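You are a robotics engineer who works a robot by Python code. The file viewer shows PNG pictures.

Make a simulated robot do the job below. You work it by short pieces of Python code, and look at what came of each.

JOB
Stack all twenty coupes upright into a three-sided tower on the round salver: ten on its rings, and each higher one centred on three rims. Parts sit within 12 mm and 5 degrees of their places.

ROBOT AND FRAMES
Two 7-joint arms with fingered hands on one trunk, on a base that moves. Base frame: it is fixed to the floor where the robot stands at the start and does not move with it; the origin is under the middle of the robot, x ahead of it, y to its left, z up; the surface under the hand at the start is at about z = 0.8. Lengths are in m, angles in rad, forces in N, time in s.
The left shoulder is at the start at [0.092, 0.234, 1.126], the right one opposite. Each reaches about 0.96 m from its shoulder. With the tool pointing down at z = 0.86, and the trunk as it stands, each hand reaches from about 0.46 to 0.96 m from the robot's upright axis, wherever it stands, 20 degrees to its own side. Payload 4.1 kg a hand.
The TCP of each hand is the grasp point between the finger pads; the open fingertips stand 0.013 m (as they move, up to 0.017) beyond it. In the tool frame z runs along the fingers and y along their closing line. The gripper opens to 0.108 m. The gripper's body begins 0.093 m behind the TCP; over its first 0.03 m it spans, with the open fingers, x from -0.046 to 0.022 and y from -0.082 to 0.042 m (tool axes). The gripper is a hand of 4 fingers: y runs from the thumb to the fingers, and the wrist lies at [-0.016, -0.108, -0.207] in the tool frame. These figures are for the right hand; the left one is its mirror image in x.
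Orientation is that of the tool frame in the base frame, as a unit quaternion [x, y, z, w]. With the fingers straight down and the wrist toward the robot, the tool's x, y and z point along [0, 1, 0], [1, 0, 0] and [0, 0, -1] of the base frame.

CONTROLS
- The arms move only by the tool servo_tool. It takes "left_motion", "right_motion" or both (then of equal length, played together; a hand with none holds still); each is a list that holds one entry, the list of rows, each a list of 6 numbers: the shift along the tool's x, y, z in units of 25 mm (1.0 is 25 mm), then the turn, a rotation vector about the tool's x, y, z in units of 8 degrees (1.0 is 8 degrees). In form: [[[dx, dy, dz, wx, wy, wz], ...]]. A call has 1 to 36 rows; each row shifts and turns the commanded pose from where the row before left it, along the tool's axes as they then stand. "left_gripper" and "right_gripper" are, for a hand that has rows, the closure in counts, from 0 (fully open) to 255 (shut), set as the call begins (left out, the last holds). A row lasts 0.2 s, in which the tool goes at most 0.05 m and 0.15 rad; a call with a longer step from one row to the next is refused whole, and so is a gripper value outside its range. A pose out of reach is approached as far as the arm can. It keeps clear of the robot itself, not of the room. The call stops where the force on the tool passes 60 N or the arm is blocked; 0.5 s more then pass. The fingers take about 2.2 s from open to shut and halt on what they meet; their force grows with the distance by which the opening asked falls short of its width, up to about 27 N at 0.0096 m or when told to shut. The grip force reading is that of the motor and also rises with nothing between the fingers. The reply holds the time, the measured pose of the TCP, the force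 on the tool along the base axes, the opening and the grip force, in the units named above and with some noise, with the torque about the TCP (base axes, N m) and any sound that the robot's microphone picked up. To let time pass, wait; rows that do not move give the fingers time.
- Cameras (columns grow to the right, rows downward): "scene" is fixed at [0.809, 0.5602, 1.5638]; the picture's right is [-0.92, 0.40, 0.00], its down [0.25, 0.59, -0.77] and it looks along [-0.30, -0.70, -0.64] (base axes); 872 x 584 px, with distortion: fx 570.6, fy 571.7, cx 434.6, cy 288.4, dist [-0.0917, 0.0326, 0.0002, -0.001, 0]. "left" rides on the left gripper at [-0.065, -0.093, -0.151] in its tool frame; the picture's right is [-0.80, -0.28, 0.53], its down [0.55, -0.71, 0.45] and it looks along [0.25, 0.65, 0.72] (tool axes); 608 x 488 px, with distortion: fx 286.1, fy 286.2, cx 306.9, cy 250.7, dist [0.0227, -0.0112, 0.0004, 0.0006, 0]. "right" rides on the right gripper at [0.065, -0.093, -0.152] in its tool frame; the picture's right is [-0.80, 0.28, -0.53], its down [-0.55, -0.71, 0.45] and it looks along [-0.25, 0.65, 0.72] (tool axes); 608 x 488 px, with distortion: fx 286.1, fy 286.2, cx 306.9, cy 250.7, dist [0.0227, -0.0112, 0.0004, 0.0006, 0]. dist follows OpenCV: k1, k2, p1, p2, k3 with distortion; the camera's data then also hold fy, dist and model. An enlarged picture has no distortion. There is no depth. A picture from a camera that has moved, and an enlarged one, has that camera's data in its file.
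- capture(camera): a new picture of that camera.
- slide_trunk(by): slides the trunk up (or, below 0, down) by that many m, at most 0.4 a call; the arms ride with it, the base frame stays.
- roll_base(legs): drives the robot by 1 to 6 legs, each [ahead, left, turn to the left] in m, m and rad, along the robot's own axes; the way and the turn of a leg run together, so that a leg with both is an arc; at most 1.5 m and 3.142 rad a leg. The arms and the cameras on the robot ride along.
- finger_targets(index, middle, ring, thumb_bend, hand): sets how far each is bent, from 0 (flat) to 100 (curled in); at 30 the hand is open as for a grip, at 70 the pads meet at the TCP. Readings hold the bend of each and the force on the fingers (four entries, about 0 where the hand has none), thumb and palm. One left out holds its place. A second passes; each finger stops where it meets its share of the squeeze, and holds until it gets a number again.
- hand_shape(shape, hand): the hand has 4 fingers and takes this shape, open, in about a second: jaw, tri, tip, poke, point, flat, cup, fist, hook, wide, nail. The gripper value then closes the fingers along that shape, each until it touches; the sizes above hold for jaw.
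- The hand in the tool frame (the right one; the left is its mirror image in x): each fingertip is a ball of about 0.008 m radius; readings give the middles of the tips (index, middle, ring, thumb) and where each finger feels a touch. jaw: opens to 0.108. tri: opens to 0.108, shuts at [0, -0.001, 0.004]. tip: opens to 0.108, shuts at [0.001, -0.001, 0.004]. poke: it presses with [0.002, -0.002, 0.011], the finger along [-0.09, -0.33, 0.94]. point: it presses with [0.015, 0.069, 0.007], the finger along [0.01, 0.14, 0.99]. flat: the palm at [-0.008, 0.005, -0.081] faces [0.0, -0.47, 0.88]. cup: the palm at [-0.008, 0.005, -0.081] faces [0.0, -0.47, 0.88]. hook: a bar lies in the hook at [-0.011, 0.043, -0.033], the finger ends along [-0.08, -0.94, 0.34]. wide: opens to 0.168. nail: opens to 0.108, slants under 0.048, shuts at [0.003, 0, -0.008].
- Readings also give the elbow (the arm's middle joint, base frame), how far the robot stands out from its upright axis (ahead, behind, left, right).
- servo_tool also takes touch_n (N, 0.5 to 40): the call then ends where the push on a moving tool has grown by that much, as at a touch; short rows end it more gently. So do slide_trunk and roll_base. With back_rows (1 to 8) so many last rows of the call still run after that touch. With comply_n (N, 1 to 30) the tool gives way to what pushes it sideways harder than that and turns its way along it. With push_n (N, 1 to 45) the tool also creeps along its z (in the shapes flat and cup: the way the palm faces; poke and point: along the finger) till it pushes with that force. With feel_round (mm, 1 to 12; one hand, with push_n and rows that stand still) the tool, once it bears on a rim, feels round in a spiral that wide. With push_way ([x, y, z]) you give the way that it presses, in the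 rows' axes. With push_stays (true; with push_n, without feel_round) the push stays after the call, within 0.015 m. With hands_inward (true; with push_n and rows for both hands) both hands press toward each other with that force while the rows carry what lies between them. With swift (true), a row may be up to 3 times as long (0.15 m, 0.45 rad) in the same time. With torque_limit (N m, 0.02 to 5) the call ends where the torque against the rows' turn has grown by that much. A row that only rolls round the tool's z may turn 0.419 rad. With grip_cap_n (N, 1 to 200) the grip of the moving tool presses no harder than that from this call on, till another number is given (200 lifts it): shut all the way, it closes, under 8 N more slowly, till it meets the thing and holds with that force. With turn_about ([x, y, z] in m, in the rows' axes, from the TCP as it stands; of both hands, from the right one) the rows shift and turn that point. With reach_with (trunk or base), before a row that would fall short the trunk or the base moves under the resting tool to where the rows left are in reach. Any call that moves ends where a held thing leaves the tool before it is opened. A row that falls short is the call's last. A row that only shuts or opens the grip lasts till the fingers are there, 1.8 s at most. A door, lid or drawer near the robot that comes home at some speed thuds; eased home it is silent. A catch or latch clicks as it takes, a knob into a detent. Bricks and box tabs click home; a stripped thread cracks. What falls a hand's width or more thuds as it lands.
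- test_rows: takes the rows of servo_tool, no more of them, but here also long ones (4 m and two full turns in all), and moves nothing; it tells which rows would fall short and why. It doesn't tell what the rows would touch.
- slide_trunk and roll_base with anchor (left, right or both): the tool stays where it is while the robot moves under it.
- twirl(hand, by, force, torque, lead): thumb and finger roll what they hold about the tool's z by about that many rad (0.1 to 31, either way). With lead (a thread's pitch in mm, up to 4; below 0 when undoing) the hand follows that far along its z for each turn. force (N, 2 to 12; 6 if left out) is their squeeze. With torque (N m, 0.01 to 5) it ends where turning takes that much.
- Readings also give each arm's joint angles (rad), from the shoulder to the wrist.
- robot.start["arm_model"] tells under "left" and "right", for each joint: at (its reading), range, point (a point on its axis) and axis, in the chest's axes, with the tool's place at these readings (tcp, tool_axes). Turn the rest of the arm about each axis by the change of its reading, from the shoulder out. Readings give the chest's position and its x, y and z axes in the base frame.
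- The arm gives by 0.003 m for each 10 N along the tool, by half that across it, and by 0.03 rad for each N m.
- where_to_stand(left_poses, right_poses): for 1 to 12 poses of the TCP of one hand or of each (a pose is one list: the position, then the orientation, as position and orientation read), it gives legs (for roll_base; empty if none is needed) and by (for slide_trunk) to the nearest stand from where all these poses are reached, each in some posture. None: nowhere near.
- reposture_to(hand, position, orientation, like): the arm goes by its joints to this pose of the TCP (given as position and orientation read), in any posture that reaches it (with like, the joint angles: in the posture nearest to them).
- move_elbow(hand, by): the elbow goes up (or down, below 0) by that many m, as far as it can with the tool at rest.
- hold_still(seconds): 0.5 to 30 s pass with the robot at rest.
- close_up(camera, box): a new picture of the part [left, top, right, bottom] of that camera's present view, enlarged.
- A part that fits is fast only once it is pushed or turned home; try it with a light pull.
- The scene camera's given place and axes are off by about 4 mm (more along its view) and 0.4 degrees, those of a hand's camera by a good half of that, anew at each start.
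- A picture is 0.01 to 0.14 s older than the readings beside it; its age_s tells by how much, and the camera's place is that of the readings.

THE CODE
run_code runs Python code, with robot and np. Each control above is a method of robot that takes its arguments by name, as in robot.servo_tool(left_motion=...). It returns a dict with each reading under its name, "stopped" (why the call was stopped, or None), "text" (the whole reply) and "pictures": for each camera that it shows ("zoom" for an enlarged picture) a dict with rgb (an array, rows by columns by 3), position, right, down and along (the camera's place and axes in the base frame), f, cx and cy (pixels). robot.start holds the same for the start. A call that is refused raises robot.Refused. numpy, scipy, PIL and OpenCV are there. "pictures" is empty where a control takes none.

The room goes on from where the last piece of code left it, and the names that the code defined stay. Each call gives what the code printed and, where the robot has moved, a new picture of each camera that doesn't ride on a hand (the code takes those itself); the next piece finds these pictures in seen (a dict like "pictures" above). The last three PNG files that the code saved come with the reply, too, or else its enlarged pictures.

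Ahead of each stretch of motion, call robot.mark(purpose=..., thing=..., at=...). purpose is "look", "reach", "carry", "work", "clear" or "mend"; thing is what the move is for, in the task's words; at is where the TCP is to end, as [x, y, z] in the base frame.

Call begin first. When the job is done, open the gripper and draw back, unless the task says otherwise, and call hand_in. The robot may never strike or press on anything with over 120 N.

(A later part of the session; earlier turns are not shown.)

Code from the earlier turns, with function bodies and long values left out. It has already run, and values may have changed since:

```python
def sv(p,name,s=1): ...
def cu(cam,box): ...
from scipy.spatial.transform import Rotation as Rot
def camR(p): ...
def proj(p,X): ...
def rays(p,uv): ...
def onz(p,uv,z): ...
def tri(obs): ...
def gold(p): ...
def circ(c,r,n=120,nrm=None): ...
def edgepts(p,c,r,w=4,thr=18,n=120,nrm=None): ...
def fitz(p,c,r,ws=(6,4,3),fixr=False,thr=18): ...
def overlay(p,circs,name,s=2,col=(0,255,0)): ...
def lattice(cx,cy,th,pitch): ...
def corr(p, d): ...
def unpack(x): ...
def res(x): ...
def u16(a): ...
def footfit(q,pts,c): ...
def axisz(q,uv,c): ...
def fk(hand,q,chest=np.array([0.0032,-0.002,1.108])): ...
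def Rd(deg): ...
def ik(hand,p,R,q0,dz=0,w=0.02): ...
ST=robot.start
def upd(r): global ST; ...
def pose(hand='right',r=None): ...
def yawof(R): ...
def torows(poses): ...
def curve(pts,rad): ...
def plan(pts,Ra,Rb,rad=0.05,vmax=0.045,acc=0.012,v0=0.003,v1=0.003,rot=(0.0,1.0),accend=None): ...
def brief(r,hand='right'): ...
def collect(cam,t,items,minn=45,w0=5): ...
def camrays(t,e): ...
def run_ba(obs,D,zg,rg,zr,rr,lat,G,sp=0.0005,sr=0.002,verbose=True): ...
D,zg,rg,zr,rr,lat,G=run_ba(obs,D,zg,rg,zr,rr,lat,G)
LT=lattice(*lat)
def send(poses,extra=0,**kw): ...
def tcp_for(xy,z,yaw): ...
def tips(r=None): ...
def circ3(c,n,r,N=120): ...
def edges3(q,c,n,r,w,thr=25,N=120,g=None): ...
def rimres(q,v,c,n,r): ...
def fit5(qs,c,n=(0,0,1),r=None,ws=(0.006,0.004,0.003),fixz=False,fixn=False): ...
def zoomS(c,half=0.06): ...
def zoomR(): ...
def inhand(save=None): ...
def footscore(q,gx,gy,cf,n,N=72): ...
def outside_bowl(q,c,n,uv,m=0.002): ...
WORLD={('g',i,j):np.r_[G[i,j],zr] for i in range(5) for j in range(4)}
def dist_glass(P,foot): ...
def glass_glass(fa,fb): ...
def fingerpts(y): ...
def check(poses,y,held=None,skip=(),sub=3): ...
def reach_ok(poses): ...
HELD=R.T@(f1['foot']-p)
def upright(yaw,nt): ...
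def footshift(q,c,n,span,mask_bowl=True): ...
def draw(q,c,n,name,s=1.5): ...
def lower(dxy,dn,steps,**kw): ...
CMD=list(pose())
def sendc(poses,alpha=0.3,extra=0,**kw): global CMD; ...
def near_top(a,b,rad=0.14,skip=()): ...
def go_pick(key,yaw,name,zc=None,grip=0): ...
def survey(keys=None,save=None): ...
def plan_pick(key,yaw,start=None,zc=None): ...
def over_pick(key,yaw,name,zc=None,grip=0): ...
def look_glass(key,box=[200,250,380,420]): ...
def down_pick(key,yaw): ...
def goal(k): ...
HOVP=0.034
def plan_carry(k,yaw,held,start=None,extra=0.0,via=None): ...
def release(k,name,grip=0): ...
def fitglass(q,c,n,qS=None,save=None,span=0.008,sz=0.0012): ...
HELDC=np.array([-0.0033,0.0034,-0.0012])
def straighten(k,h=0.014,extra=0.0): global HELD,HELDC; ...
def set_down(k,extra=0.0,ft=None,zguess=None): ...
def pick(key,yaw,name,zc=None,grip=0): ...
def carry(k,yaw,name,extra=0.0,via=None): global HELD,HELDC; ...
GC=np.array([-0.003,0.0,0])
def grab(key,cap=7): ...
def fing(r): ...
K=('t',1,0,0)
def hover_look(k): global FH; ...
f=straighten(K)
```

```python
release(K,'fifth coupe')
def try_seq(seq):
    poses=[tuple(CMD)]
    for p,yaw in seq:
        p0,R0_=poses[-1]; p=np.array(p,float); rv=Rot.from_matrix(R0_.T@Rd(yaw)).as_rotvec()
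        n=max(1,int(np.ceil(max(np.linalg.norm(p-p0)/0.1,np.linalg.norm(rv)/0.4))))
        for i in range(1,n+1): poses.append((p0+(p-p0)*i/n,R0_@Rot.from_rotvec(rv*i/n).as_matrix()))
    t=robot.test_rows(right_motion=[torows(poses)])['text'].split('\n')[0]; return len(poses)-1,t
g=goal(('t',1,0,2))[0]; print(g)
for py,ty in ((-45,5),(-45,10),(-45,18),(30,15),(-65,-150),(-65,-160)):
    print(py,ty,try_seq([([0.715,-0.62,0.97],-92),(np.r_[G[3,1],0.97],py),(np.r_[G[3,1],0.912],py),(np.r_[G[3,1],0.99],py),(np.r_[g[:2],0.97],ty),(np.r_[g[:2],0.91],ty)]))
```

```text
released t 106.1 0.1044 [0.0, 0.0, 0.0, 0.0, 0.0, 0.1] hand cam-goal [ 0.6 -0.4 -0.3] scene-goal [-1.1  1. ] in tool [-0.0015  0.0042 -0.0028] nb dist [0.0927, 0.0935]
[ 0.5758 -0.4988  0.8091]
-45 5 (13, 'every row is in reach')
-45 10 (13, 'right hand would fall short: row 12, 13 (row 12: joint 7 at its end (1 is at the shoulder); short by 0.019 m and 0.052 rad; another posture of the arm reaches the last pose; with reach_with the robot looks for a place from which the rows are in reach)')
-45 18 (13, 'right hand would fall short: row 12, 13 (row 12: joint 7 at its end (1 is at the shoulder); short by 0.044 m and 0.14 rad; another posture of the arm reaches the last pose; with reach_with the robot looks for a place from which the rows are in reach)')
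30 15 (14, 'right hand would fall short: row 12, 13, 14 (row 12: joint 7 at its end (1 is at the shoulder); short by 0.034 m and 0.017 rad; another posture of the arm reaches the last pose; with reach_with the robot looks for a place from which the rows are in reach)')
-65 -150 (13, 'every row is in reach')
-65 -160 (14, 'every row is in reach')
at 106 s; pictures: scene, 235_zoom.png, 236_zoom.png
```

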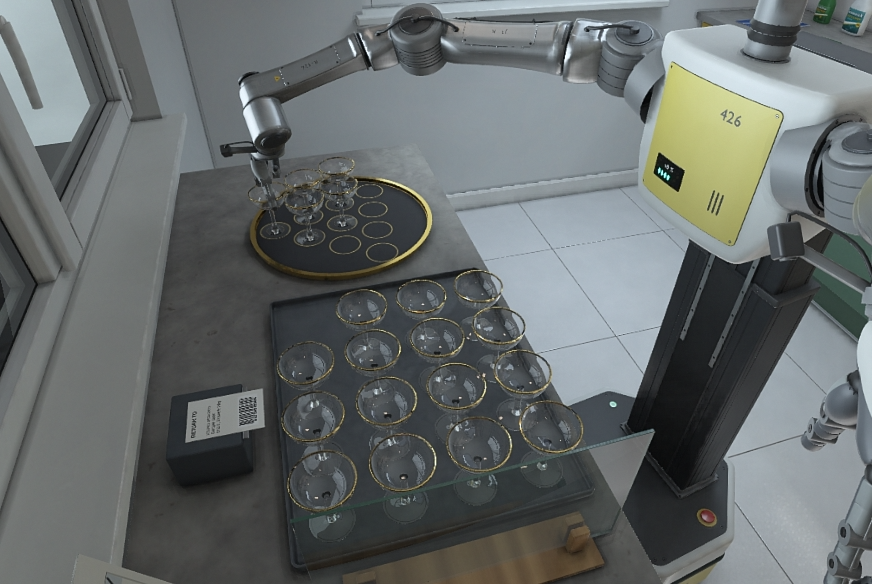

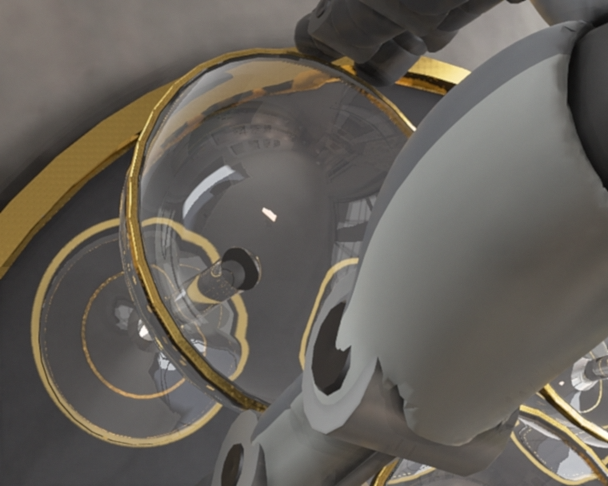

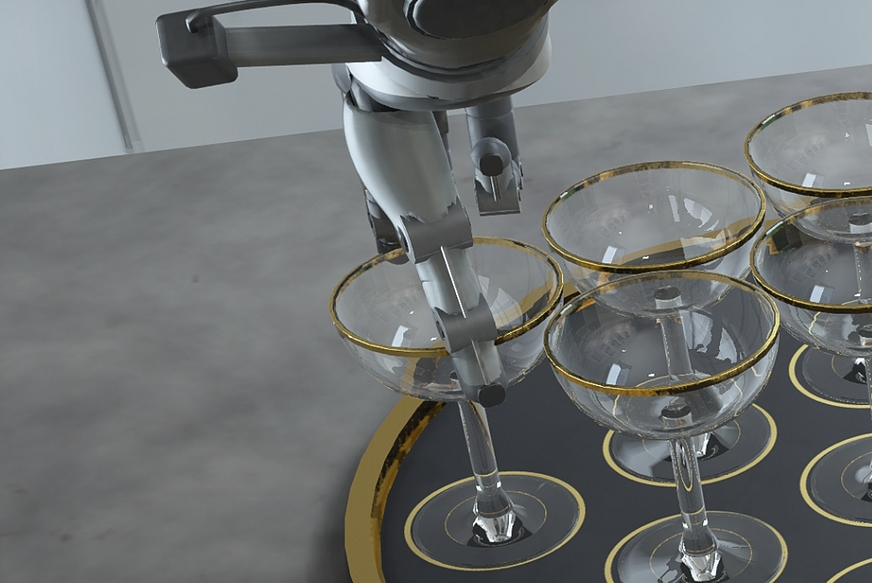

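```python
WORLD['t',1,0,0][:2]=goal(('t',1,0,0))[0][:2]*0+np.array(WORLD['t',1,0,0][:2])
key=('g',3,1); yaw=-141
print(try_seq([([0.715,-0.62,0.97],-92),(np.r_[G[3,1],0.97],yaw),(np.r_[G[3,1],0.912],yaw),(np.r_[G[3,1],0.99],yaw),(np.r_[g[:2],0.97],-158),(np.r_[g[:2],0.91],-158)]))
over_pick(key,yaw,'sixth coupe'); t=down_pick(key,yaw)
assert np.abs(t[:2]-GC[:2]).max()<0.0035
r=upd(robot.finger_targets(index=41,middle=41,thumb_bend=41,hand='right')); fing(r)
p,R=pose(); f=fitglass(zoomR(),np.r_[(p+R@GC)[:2],zg],[0,0,1],save='b.png'); print(f,R.T@(f['c']-p),R.T@(f['foot']-p))
```

```text
(13, 'every row is in reach')
pick ('g', 3, 1) rows 19 transit (0.0466, ('t', 1, 0, 0), 0)
  t 111.0 stop  p [ 0.6376 -0.1659  0.9491] err mm [2.  1.1 1.6] deg [ 0.   -0.26  0.43] F [-0.2, 0.0, -0.4] elb [0.4692, -0.2912, 1.2767] q [1.627, 0.545, -1.895, 0.953, -1.148, 1.808, -0.084] chest 1.2256
  seen vs map mm [ 1.  -2.8 -0.3] [86] 86
  t 113.0 stop  p [ 0.6363 -0.168   0.9132] err mm [0.2 0.4 1.7] deg [-0.1  -0.21 -0.18] F [0.6, 0.0, -0.2] elb [0.4703, -0.2844, 1.2559] q [1.573, 0.517, -1.904, 0.916, -1.166, 1.77, -0.086] chest 1.2256
  glass in tool [-0.0021  0.0013 -0.0006] tilt [0.11 0.15] vs map [ 0.3 -2.5 -0.4] 2.17 62 clear (0.0195, ('g', 3, 2), 6)
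   114.2 [27.0, 39.0, 95.0, 42.0] [0.2, 2.3, 0.1, 0.1, 2.3, 0.1] 2.5 0.0993 [[0.0104, 0.066, 0.002], [-0.0097, 0.0492, 0.0042], [-0.0263, -0.0077, -0.0608], [-0.0045, -0.048, 0.0023]]
{'c': array([ 0.6332, -0.1682,  0.9142]), 'n': array([ 0.0064, -0.007 ,  1.    ]), 'foot': array([ 0.6326, -0.1674,  0.8091]), 'score': 2.2, 'nR': 59, 'rimmed': 9e-05, 'tilt': array([ 0.36, -0.4 ]), 'tilt_rim': array([ 0.17, -0.07])} [-0.0019  0.0024 -0.0013] [-0.0032  0.0027  0.1038]
at 114 s; pictures: scene, b.png
```

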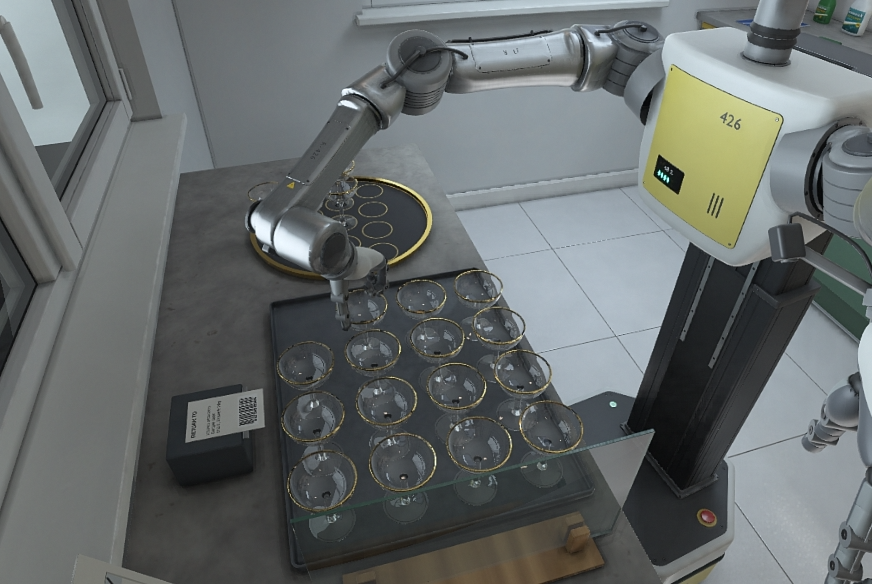

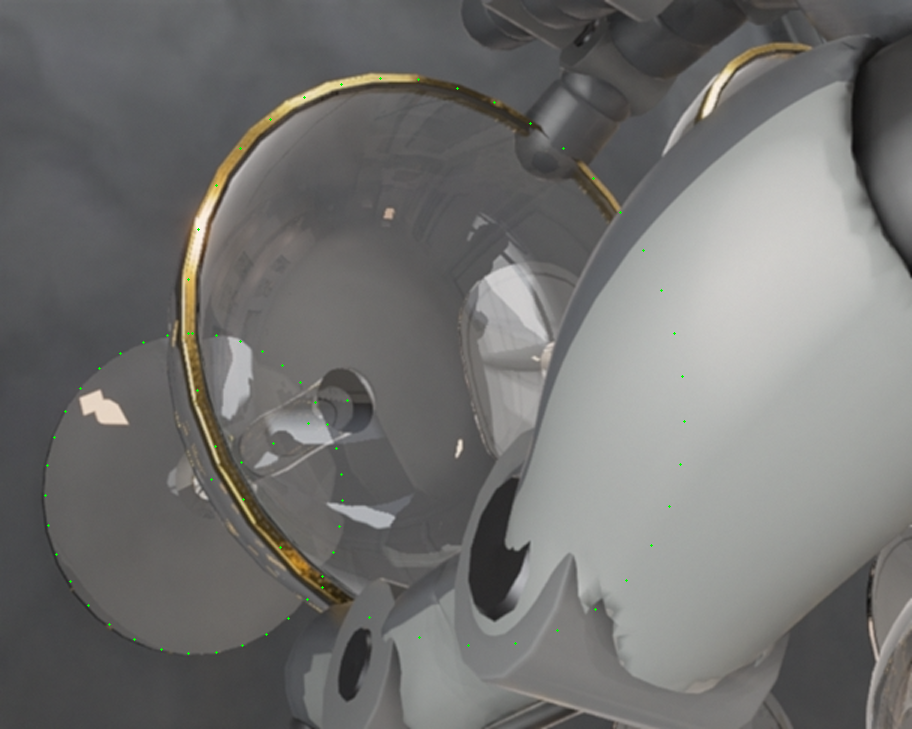

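```python
print(ST['text'][ST['text'].find('right_position'):]); print(ST['stopped'])
sv(cu('right',[280,170,420,290]),'a.png',1.5); sv(cu('scene',[310,250,410,340]),'b.png',1.2)
```

```text
right_position: [0.6363, -0.1681, 0.9129]
right_orientation: [0.902, -0.432, 0.002, 0.0]
right_contact_force: [0.1, 0.6, 0.4]
right_mean force: [0.0, -0.02, -0.04]
right_wrist_torque: [0.02, -0.01, -0.01]
right_opening: 0.0993
right_gripper_force: 2.5
right_shape: fingers
right_bend: [27.0, 39.0, 95.0, 42.0]
right_finger forces: [0.2, 2.3, 0.1, 0.1, 2.3, 0.1]
right_fingertips: [[0.0104, 0.066, 0.002], [-0.0097, 0.0492, 0.0042], [-0.0263, -0.0077, -0.0608], [-0.0045, -0.048, 0.0023]]
right_touch: [-, [-0.0097, 0.0443, 0.0027], -, [-0.0051, -0.0408, 0.0006]]
right_joint angles: [1.573, 0.517, -1.904, 0.918, -1.166, 1.768, -0.086]
right_elbow: [0.4731, -0.2865, 1.2545]
trunk travel left (down, up): [-0.737, 0.203]
robot x, y, heading: [-0.0007, 0.0005, 0.005]
stands out: [0.801, 0.289, 0.681, 0.37]
chest position: [0.0044, 0.0018, 1.2255]
chest axes: [[1.0, 0.0, -0.004], [0.0, 1.0, -0.0014], [0.004, 0.0014, 1.0]]
None
at 114 s; pictures: a.png, b.png
```

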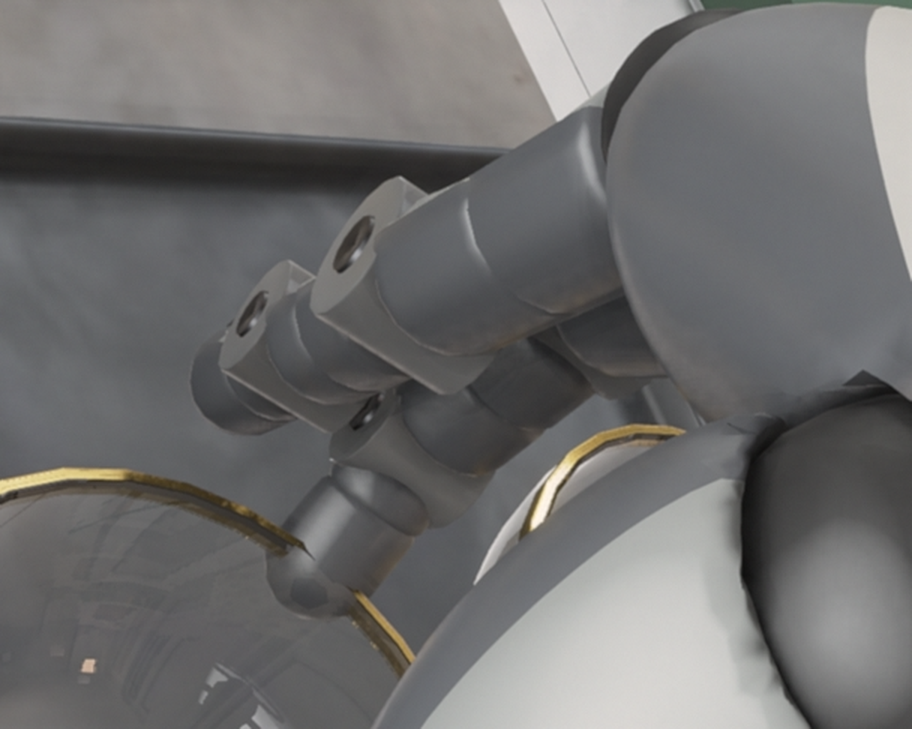

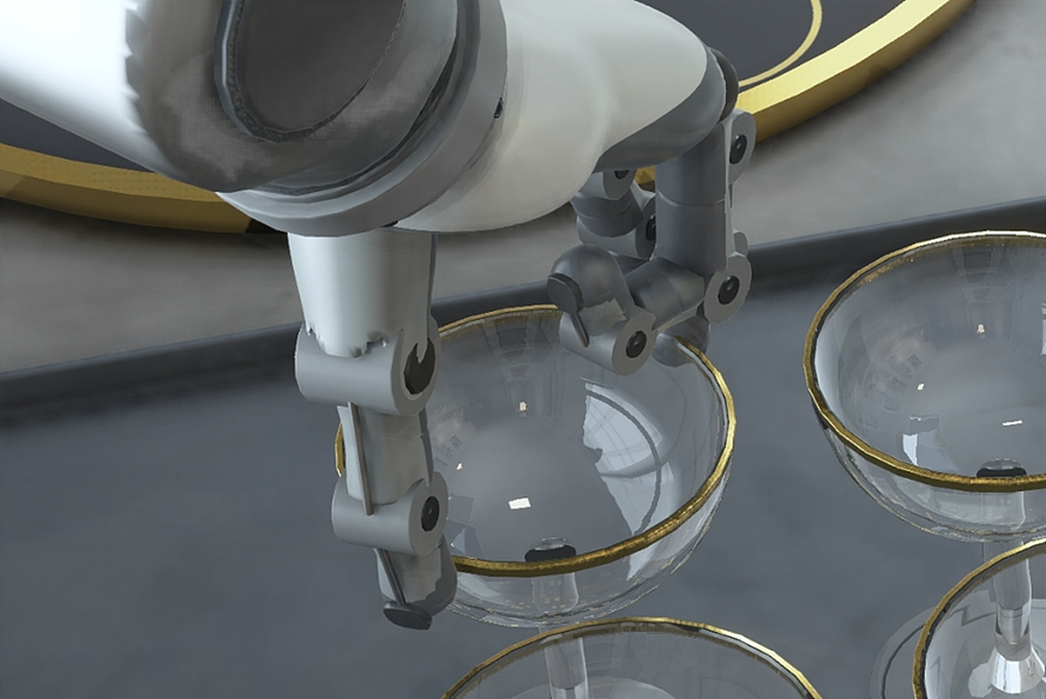

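```python
r=upd(robot.servo_tool(right_motion=[[[0.]*6]*2],right_gripper=255,grip_cap_n=10)); fing(r)
p,R=pose(); f=fitglass(zoomR(),np.r_[(p+R@GC)[:2],zg],[0,0,1],save='b.png'); print(f,R.T@(f['c']-p),R.T@(f['foot']-p))
```

```text
115.1 [38.0, 38.0, 95.0, 39.0] [0.8, 0.1, 0.0, 0.0, 0.8, 0.1] 1.5 0.0852 [[0.009, 0.0497, 0.0042], [-0.0099, 0.0505, 0.0037], [-0.0263, -0.0077, -0.0608], [-0.0059, -0.0492, 0.0035]]
{'c': array([ 0.6332, -0.168 ,  0.914 ]), 'n': array([0.0049, 0.0074, 1.    ]), 'foot': array([ 0.6327, -0.1688,  0.8089]), 'score': 2.11, 'nR': 57, 'rimmed': 9e-05, 'tilt': array([0.28, 0.42]), 'tilt_rim': array([0.08, 0.23])} [-0.0019  0.0022 -0.0008] [-0.002   0.0033  0.1043]
at 115 s; pictures: scene, b.png
```

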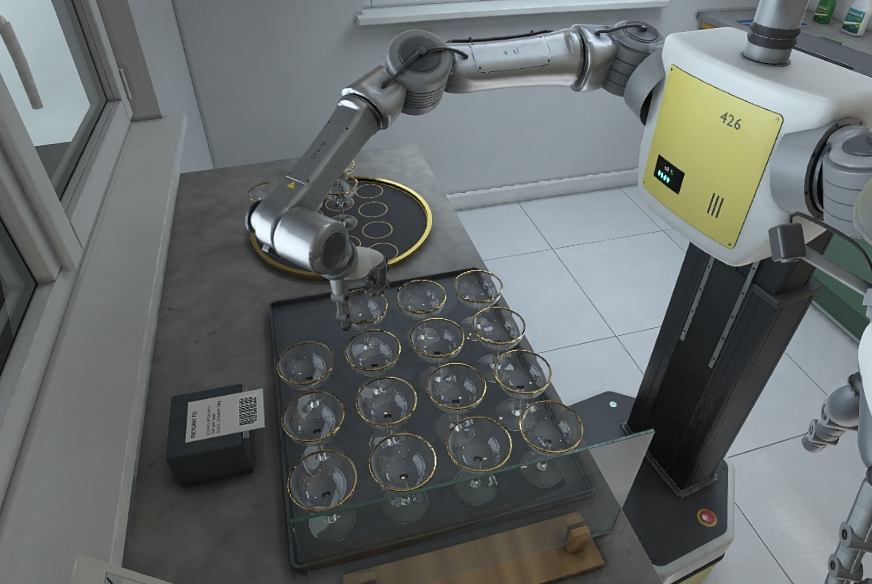

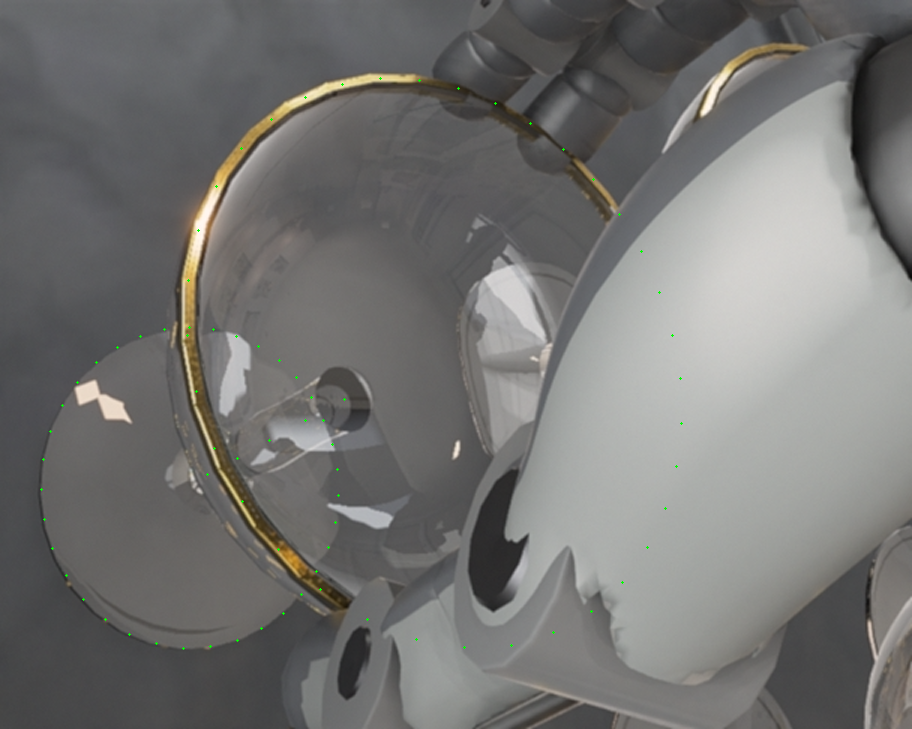

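```python
def carry(k,yaw,name,extra=0.0,via=None,cap=10):
    global HELD,HELDC
    p,R=pose(); tp=np.array(ST['right_fingertips']); yc=(0.5*(tp[0,1]+tp[1,1])+tp[3,1])/2+0.0015
    f=fitglass(zoomR(),np.r_[(p+R@np.array([-0.0028,yc,0]))[:2],zg],[0,0,1],span=0.004); HELD=R.T@(f['foot']-p); HELDC=R.T@(f['c']-p); print('  held',HELD,'tilt',f['tilt'])
    assert np.linalg.norm(HELD-[-0.003,0.002,0.103])<0.007
    pl,info=plan_carry(k,yaw,HELD,extra=extra,via=via); print('carry',k,'rows',len(pl)-1,info)
    fm=min(ST['right_finger forces'][4],sum(ST['right_finger forces'][:2]))
    pl=[pl[0]]*(3 if fm<2 else 2 if fm<4 else 0)+pl
    assert len(pl)<=37 and reach_ok(pl)
    robot.mark(purpose='carry',thing=name,at=(pl[-1][0]-[0,0,HOVP]).tolist())
    r=sendc(pl,right_gripper=255,grip_cap_n=cap); assert not r['stopped']
    return hover_look(k)
del WORLD['g',3,1]
K=('t',1,0,2); f=carry(K,-158,'sixth coupe')
```

```text
held [-0.0019  0.0033  0.1043] tilt [0.27 0.44]
carry ('t', 1, 0, 2) rows 17 ((0.0452, ('g', 3, 2), 0), (0.0326, ('g', 3, 2), 0), np.float64(0.972), np.float64(0.04000000000000005))
  t 120.3 stop  p [ 0.5778 -0.4965  0.9466] err mm [-0.9 -0.  -0.7] deg [-0.06 -0.09  0.17] F [0.6, -0.2, -1.8] elb [0.3718, -0.4921, 1.2963] q [1.482, 1.126, -1.941, 1.042, -1.269, 1.74, -0.298] chest 1.2339
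  hover: rim in tool [-0.0017  0.0039 -0.0002] foot in tool [-0.0033  0.0044  0.1049] tilt [ 0.47 -0.62] [0.14 0.3 ] score 1.74 0.0003 foot-goal mm [-3.1  3.5 32.6] [4.6, 4.3, 0.0, 0.1, 8.7, 0.0]
at 120 s; pictures: scene, hover.png
```

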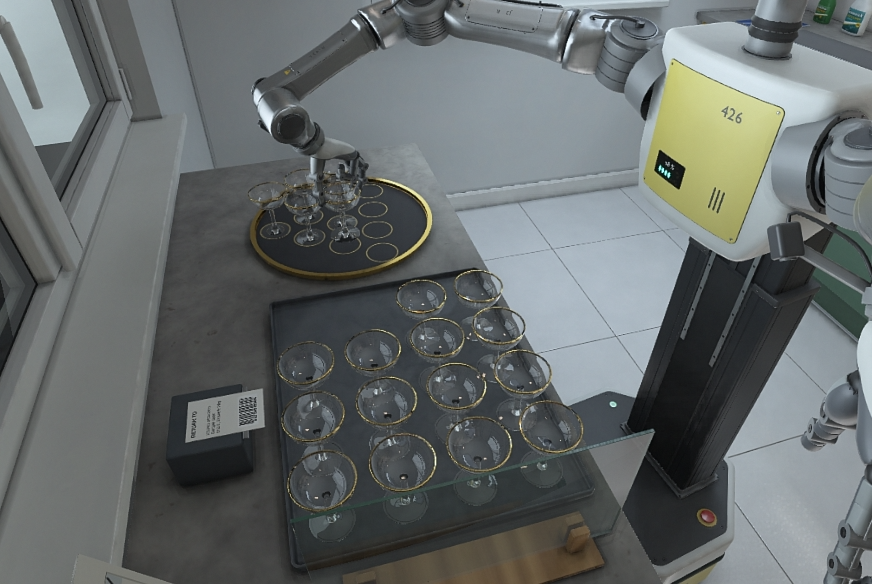

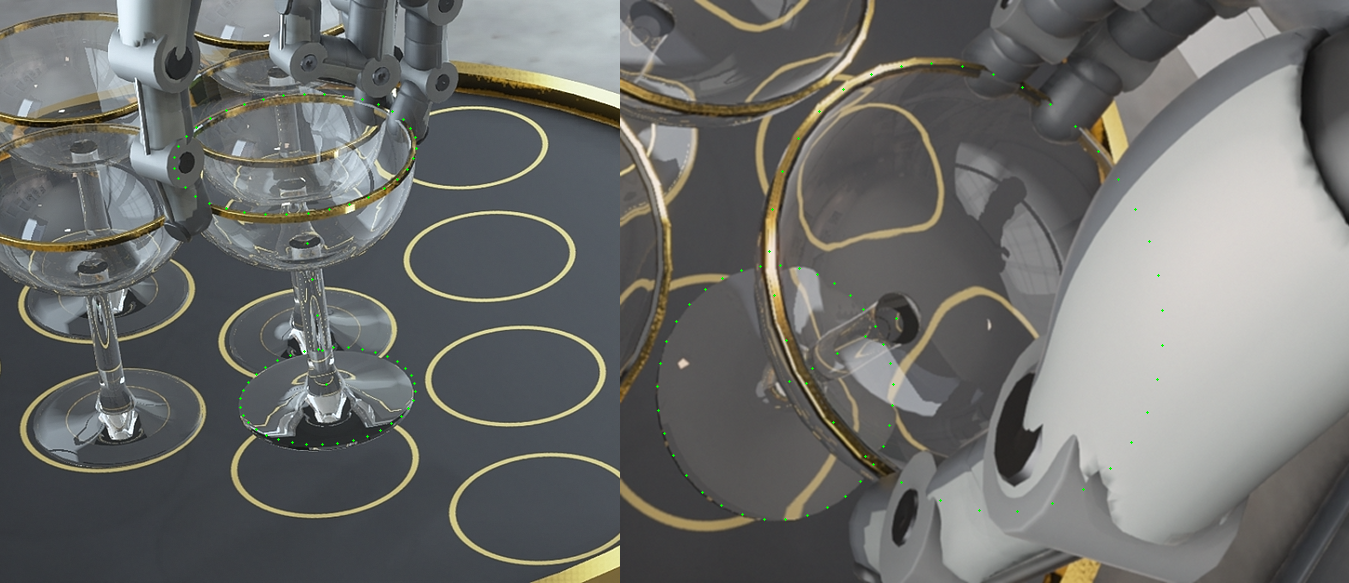

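```python
def grab(key,cap=5):
    r=upd(robot.servo_tool(right_motion=[[[0.]*6]],right_gripper=255,grip_cap_n=cap)); fing(r)
    assert 0.075<r['right_opening']<0.094
    del WORLD[key]
ok=set_down(K,extra=-0.0005)
if ok:
    release(K,'sixth coupe')
    pick(('g',3,2),-138,'seventh coupe'); survey(); sv(zoomR(),'b.png')
```

```text
clear ((0.0122, ('t', 1, 1, 1), 5), (0.0036, ('t', 1, 0, 1), 7)) expect z 0.9145
  t 123.3 stop stopped in row 13 (right hand): the force on the tool changed by as mu p [ 0.5797 -0.4999  0.9146] err mm [-0.7 -0.3  6.6] deg [0.29 0.08 0.12] F [-0.6, 0.9, 0.4] elb [0.3778, -0.4888, 1.2759] q [1.426, 1.093, -1.937, 1.0, -1.274, 1.691, -0.307] chest 1.2339
  down: rim-goal mm [ 0.  -0.6] [55] 41 [4.6, 4.0, 0.0, 0.0, 8.6, 0.1] z-expect mm 0.1
  ok True
  released t 124.9 0.1041 [0.0, 0.1, 0.0, 0.0, 0.1, 0.1] hand cam-goal [ 1.1 -0.9  1.8] scene-goal [0.8 0.8] in tool [-0.0015  0.0024 -0.0013] nb dist [0.0915, 0.0935]
pick ('g', 3, 2) rows 17 transit (0.0445, ('t', 1, 0, 2), 0)
  t 129.2 stop  p [ 0.5314 -0.1517  0.9461] err mm [ 0.5  0.7 -1.4] deg [-0.12  0.3  -0.16] F [0.1, -0.2, 0.1] elb [0.4562, -0.338, 1.289] q [1.604, 0.679, -1.805, 1.429, -1.185, 1.731, 0.227] chest 1.2299
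  seen vs map mm [ 0.8 -2.4  0.3] [82] 82
  t 131.2 stop  p [ 0.5316 -0.1541  0.9133] err mm [ 0.2 -0.5  1.8] deg [ 0.06 -0.15 -0.16] F [-0.5, 0.7, -0.5] elb [0.4627, -0.3396, 1.2693] q [1.555, 0.656, -1.82, 1.405, -1.223, 1.684, 0.223] chest 1.2299
  glass in tool [-0.0026 -0.0009 -0.0005] tilt [0.04 0.13] vs map [ 1.6 -1.4 -0.4] 2.09 60 clear (0.0165, ('g', 2, 2), 6)
   132.7 [39.0, 39.0, 96.0, 39.0] [1.4, 2.1, 0.0, 0.1, 3.6, 0.0] 4.5 0.0833 [[0.0093, 0.0494, 0.0046], [-0.0099, 0.0491, 0.0044], [-0.0274, -0.0071, -0.0616], [-0.0052, -0.0474, 0.0028]]
('t', 1, 0, 1) (array([ 0.6428, -0.5618,  0.9142]), array([-0.3, -0. ]), [93], 46)
('t', 1, 1, 0) (array([ 0.6248, -0.6505,  0.9142]), array([0.5, 0.4]), [90], 26)
('t', 1, 1, 1) (array([ 0.5559, -0.5902,  0.9142]), array([-0.3, -0.2]), [37], 33)
('t', 1, 2, 0) (array([ 0.535 , -0.6789,  0.9142]), array([-1.2,  0.8]), [56], 24)
('t', 1, 0, 0) (array([ 0.7126, -0.6222,  0.9142]), array([-0.7,  0.1]), [92], 53)
('t', 1, 0, 2) (array([ 0.5765, -0.5005,  0.9142]), array([-0.2, -1.8]), [19], 18)
at 133 s; pictures: scene, down.png, b.png
```

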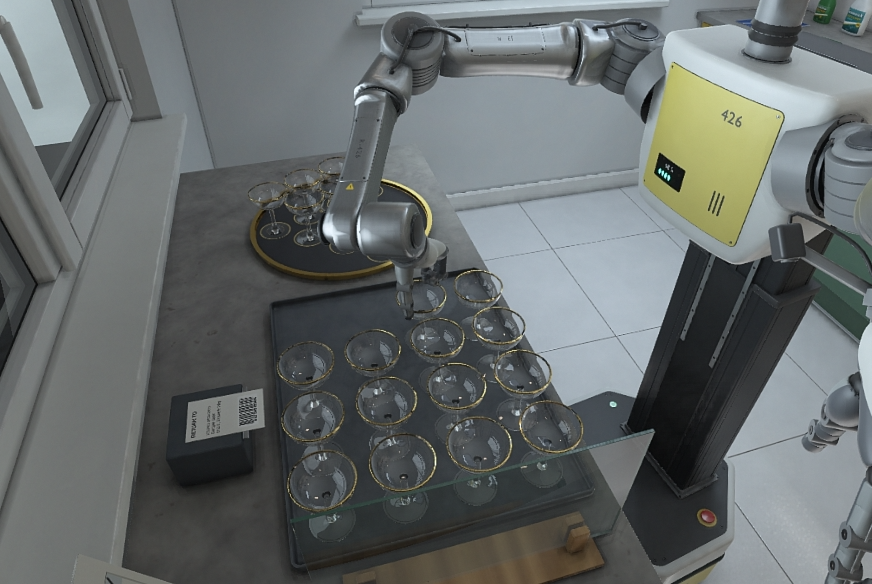

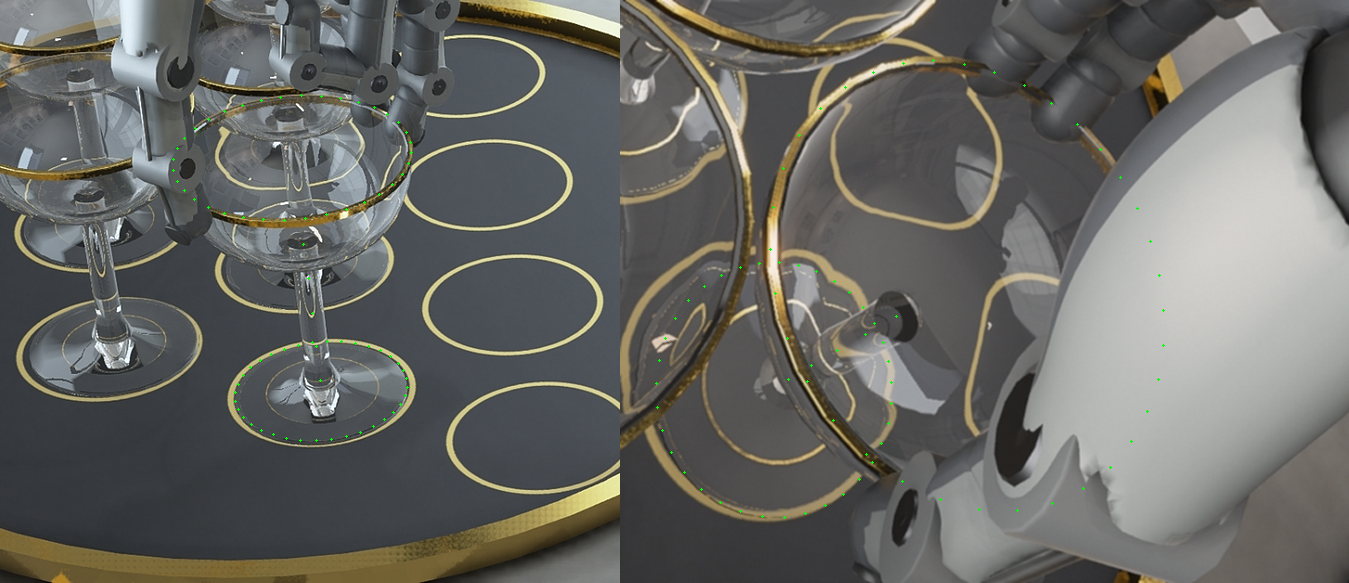

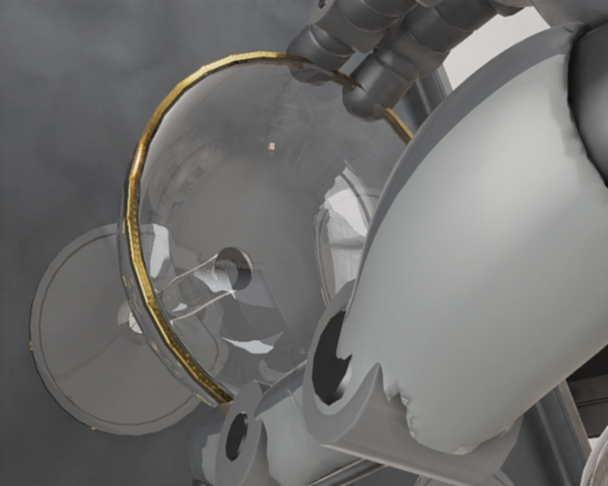

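```python
WORLD['t',1,0,2][:2]=[0.5764,-0.4988]; WORLD['t',1,0,0][:2]=[0.7129,-0.6222]
OFF={('t',1,1,2):np.array([0.0,0.001])}
_goal=goal
def goal(k):
    g,out,nb=_goal(k); return g+np.r_[OFF.get(k,np.zeros(2)),0],out,nb
K=('t',1,1,2); f=carry(K,-106,'seventh coupe',via=(0.46,-0.42))
```

```text
held [-0.0026  0.0007  0.1047] tilt [0.15 0.13]
carry ('t', 1, 1, 2) rows 18 ((0.0488, ('g', 3, 3), 0), (0.0336, ('g', 3, 3), 0), np.float64(0.972), np.float64(0.04000000000000005))
  t 138.0 stop  p [ 0.4865 -0.5262  0.9464] err mm [-1.1 -0.3 -1.3] deg [ 0.21 -0.15  0.02] F [-0.6, 0.0, -1.0] elb [0.2649, -0.562, 1.3412] q [1.592, 1.478, -1.981, 1.751, -1.81, 1.504, -0.693] chest 1.2288
  hover: rim in tool [-0.001   0.0012 -0.0013] foot in tool [0.0012 0.0009 0.1038] tilt [-1.34 -0.02] [-0.35  0.52] score 1.26 0.00025 foot-goal mm [-0.2 -0.5 33.6] [4.3, 4.9, 0.1, 0.1, 9.2, 0.0]
at 138 s; pictures: scene, hover.png
```

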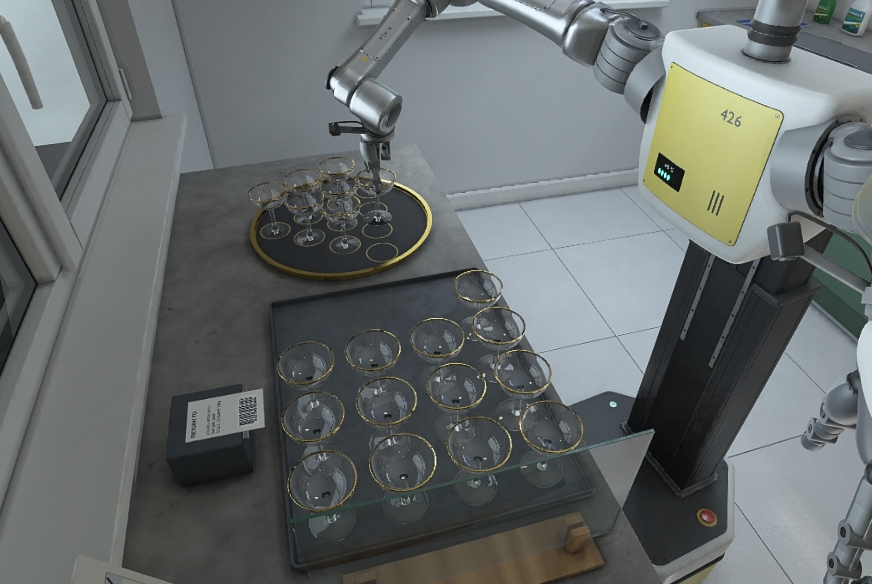

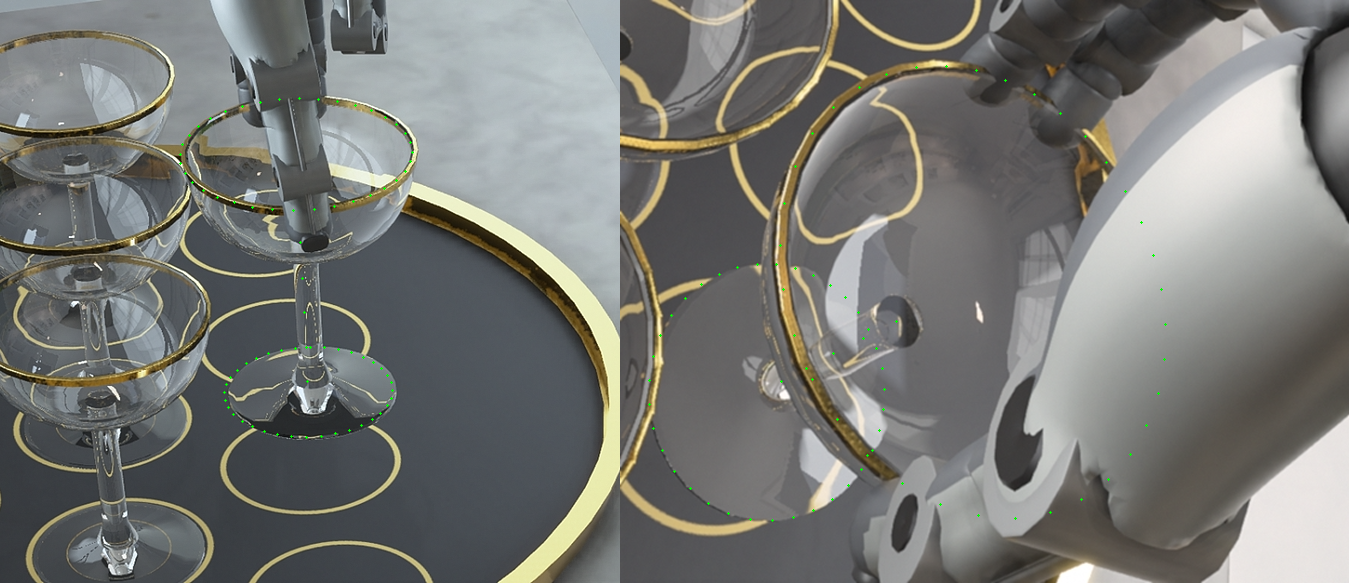

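```python
ok=set_down(K,extra=0.0005)
if ok: release(K,'seventh coupe')
K8=('t',1,2,1); g,out,nb=goal(K8); print(g,LT[2,1],out,nb)
for cx in (-0.002,0.001,0.003,0.005):
  for ex in (0.002,0.004):
    best=[]
    for yaw in np.arange(-85,-60,1.):
        R=Rd(yaw); p=np.r_[g[:2]+out*ex,0.9125]-R@np.array([cx,0.002,0])
        cl=[]
        for y in (0.049,0.0565):
            F=p+np.array([[0.0092,y,0.005],[-0.0095,y,0.004],[-0.0055,-y,0.003]])@R.T
            cl.append(min(np.linalg.norm(F[:,:2]-v[:2],axis=1).min() for v in nb)-0.044-0.0085)
        best.append((round(cl[1],4),round(cl[0],4),yaw))
    print(cx,ex,max(best))
```

```text
clear ((0.0208, ('t', 1, 1, 1), 5), (0.005, ('t', 1, 0, 2), 7)) expect z 0.9141
  t 141.1 stop stopped in row 13 (right hand): the force on the tool changed by as mu p [ 0.488  -0.5253  0.9139] err mm [-0.1  0.2  6.3] deg [-0.01  0.19  0.01] F [-0.3, -0.3, -0.6] elb [0.2857, -0.5556, 1.3328] q [1.555, 1.417, -2.023, 1.707, -1.805, 1.449, -0.67] chest 1.2267
  down: rim-goal mm [-2.3 -0.4] [57] 48 [4.2, 4.8, 0.1, 0.0, 8.8, 0.1] z-expect mm -0.2
  ok True
  released t 146.2 0.1037 [0.0, 0.1, 0.0, 0.0, 0.1, 0.1] hand cam-goal [-2.5  0.9  1.4] scene-goal [-3.8  0.7] in tool [-0.0026  0.0011 -0.0016] nb dist [0.0962, 0.0956]
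[ 0.468  -0.6177  0.8091] [ 0.4699 -0.6176] [-0.9507 -0.31  ] [array([ 0.5562, -0.59  ,  0.8091]), array([ 0.5362, -0.6797,  0.8091]), array([ 0.4847, -0.5257,  0.8091])]
-0.002 0.002 (np.float64(-0.0035), np.float64(-0.0), np.float64(-78.0))
-0.002 0.004 (np.float64(-0.0018), np.float64(0.0016), np.float64(-78.0))
0.001 0.002 (np.float64(-0.0008), np.float64(0.0026), np.float64(-78.0))
0.001 0.004 (np.float64(0.001), np.float64(0.0042), np.float64(-78.0))
0.003 0.002 (np.float64(0.0011), np.float64(0.0043), np.float64(-78.0))
0.003 0.004 (np.float64(0.0028), np.float64(0.0059), np.float64(-78.0))
0.005 0.002 (np.float64(0.0029), np.float64(0.0061), np.float64(-78.0))
0.005 0.004 (np.float64(0.0047), np.float64(0.0077), np.float64(-78.0))
at 146 s; pictures: scene, down.png
```

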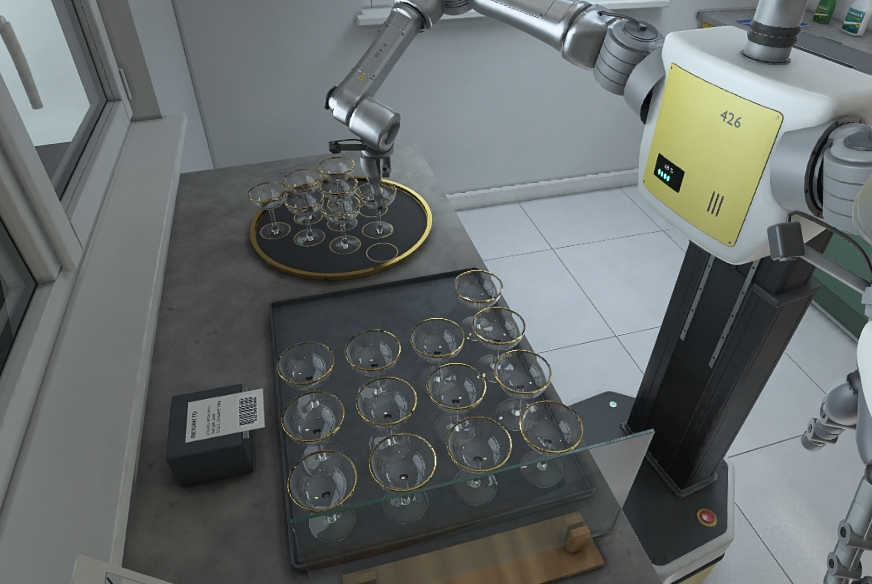

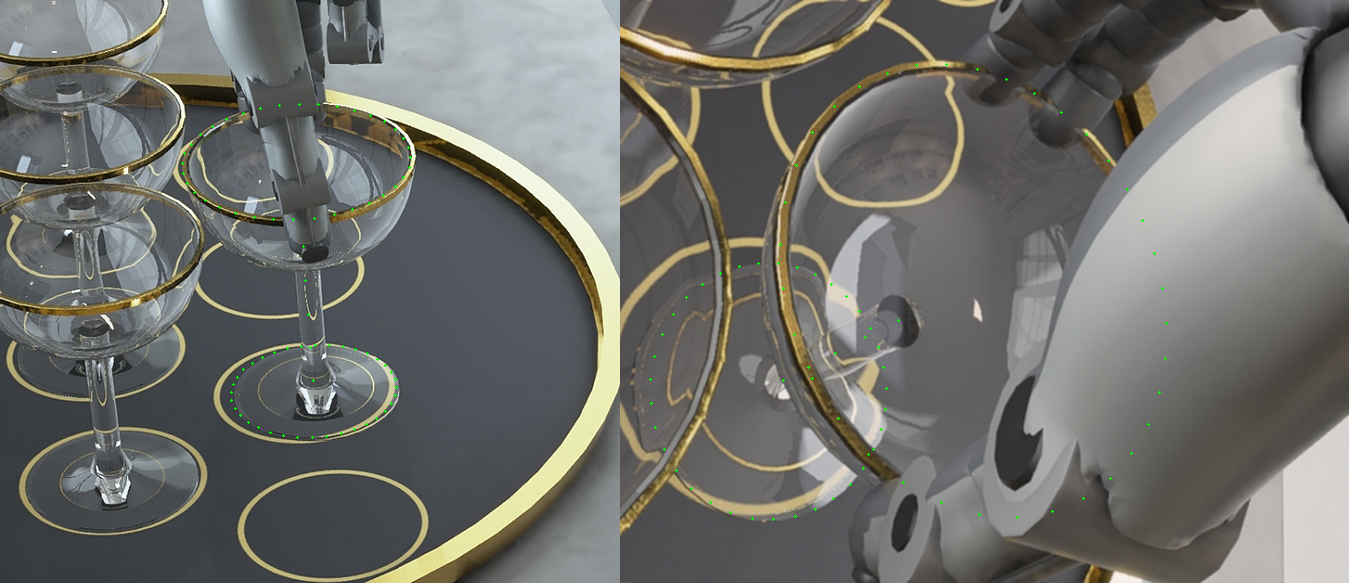

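```python
WORLD['t',1,1,2][:2]=[0.4844,-0.5257]
GC=np.array([0.003,0.0,0]); key=('g',3,3); yaw=-78
print(try_seq([(np.r_[CMD[0][:2],0.97],-100),(np.r_[G[3,3],0.97],-70),(np.r_[G[3,3],0.912],-70),(np.r_[G[3,3],0.99],-70),([0.39,-0.56,0.97],-78),(np.r_[g[:2],0.95],-78),(np.r_[g[:2],0.91],-78)]))
yaw=-68
over_pick(key,yaw,'eighth coupe'); survey(); t=down_pick(key,yaw); sv(zoomR(),'b.png')
```

```text
(14, 'every row is in reach')
pick ('g', 3, 3) rows 18 transit (0.044, ('t', 1, 1, 2), 0)
  t 150.8 stop  p [ 0.4214 -0.1361  0.9462] err mm [-0.   0.6 -1.3] deg [-0.2  -0.16 -0.21] F [0.4, -1.0, 0.3] elb [0.459, -0.3104, 1.3239] q [1.719, 0.637, -1.798, 2.131, -1.709, 1.696, -0.131] chest 1.225
('t', 1, 0, 1) (array([ 0.6428, -0.5615,  0.9142]), array([-0.3,  0.3]), [94], 46)
('t', 1, 1, 0) (array([ 0.6244, -0.6527,  0.9142]), array([ 0.1, -1.8]), [92], 54)
('t', 1, 1, 1) (array([ 0.5559, -0.5902,  0.9142]), array([-0.3, -0.2]), [76], 60)
('t', 1, 2, 0) (array([ 0.5359, -0.6794,  0.9142]), array([-0.3,  0.3]), [88], 25)
('t', 1, 0, 0) (array([ 0.7126, -0.6221,  0.9142]), array([-0.3,  0.1]), [92], 49)
('t', 1, 0, 2) (array([ 0.5774, -0.4984,  0.9142]), array([1. , 0.4]), [84], 39)
('t', 1, 1, 2) (array([ 0.484 , -0.5259,  0.9142]), array([-0.4, -0.2]), [66], 40)
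  seen vs map mm [ 0.4 -0.2 -0.7] [89] 87
  t 152.8 stop  p [ 0.4209 -0.1382  0.909 ] err mm [-0.7 -1.4 -2.5] deg [-0.11 -0.02 -0.1 ] F [0.4, 0.0, -0.1] elb [0.4666, -0.3074, 1.297] q [1.656, 0.599, -1.838, 2.1, -1.777, 1.676, -0.106] chest 1.225
  glass in tool [ 0.0045 -0.0012 -0.0042] tilt [-0.02  0.41] vs map [ 0.4  0.2 -1. ] 1.5 73 clear (0.0156, ('g', 2, 3), 6)
at 153 s; pictures: scene, b.png
```

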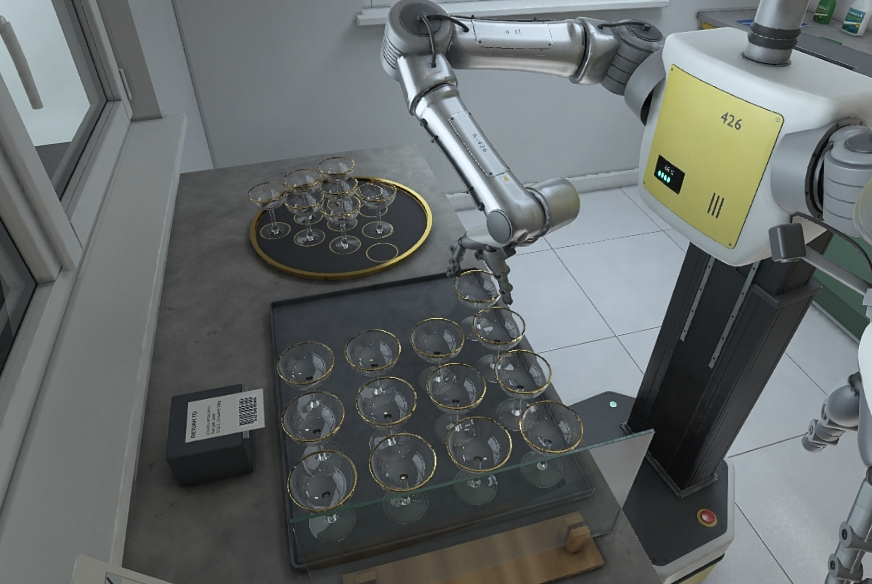

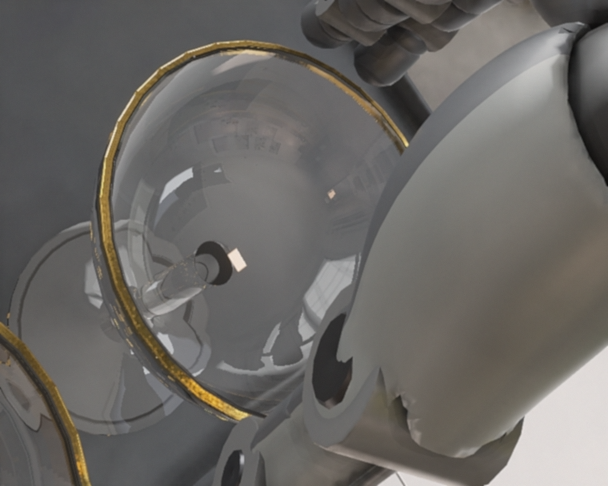

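```python
p,R=CMD; p2=p+R@np.array([0.0012,-0.0005,-0.002])
r=sendc([(p,R),(p2,R)],extra=1,right_gripper=255,grip_cap_n=5); fing(r); del WORLD[key]
p,R=pose(); f=fitglass(zoomR(),np.r_[(p+R@GC)[:2],zg],[0,0,1],save='b.png'); print(f,R.T@(f['c']-p),R.T@(f['foot']-p))
```

```text
t 153.6 stop  p [ 0.4221 -0.1368  0.9122] err mm [-0.2 -0.5 -0.5] deg [-0.19 -0.04 -0.07] F [-0.1, 0.4, 0.5] elb [0.4618, -0.306, 1.2962] q [1.66, 0.597, -1.834, 2.098, -1.773, 1.677, -0.108] chest 1.225
   153.6 [34.0, 36.0, 95.0, 40.0] [0.5, 0.1, 0.0, 0.1, 0.8, 0.0] 0.0 0.0909 [[0.0085, 0.0528, 0.0058], [-0.0094, 0.0536, 0.0032], [-0.027, -0.0077, -0.0603], [-0.0063, -0.049, 0.0034]]
{'c': array([ 0.4245, -0.1364,  0.9138]), 'n': array([0.0015, 0.0028, 1.    ]), 'foot': array([ 0.4243, -0.1367,  0.8087]), 'score': 1.37, 'nR': 66, 'rimmed': 9e-05, 'tilt': array([0.09, 0.16]), 'tilt_rim': array([-0.03,  0.07])} [ 0.0024  0.0005 -0.0016] [0.0022 0.0003 0.1035]
at 154 s; pictures: scene, b.png
```

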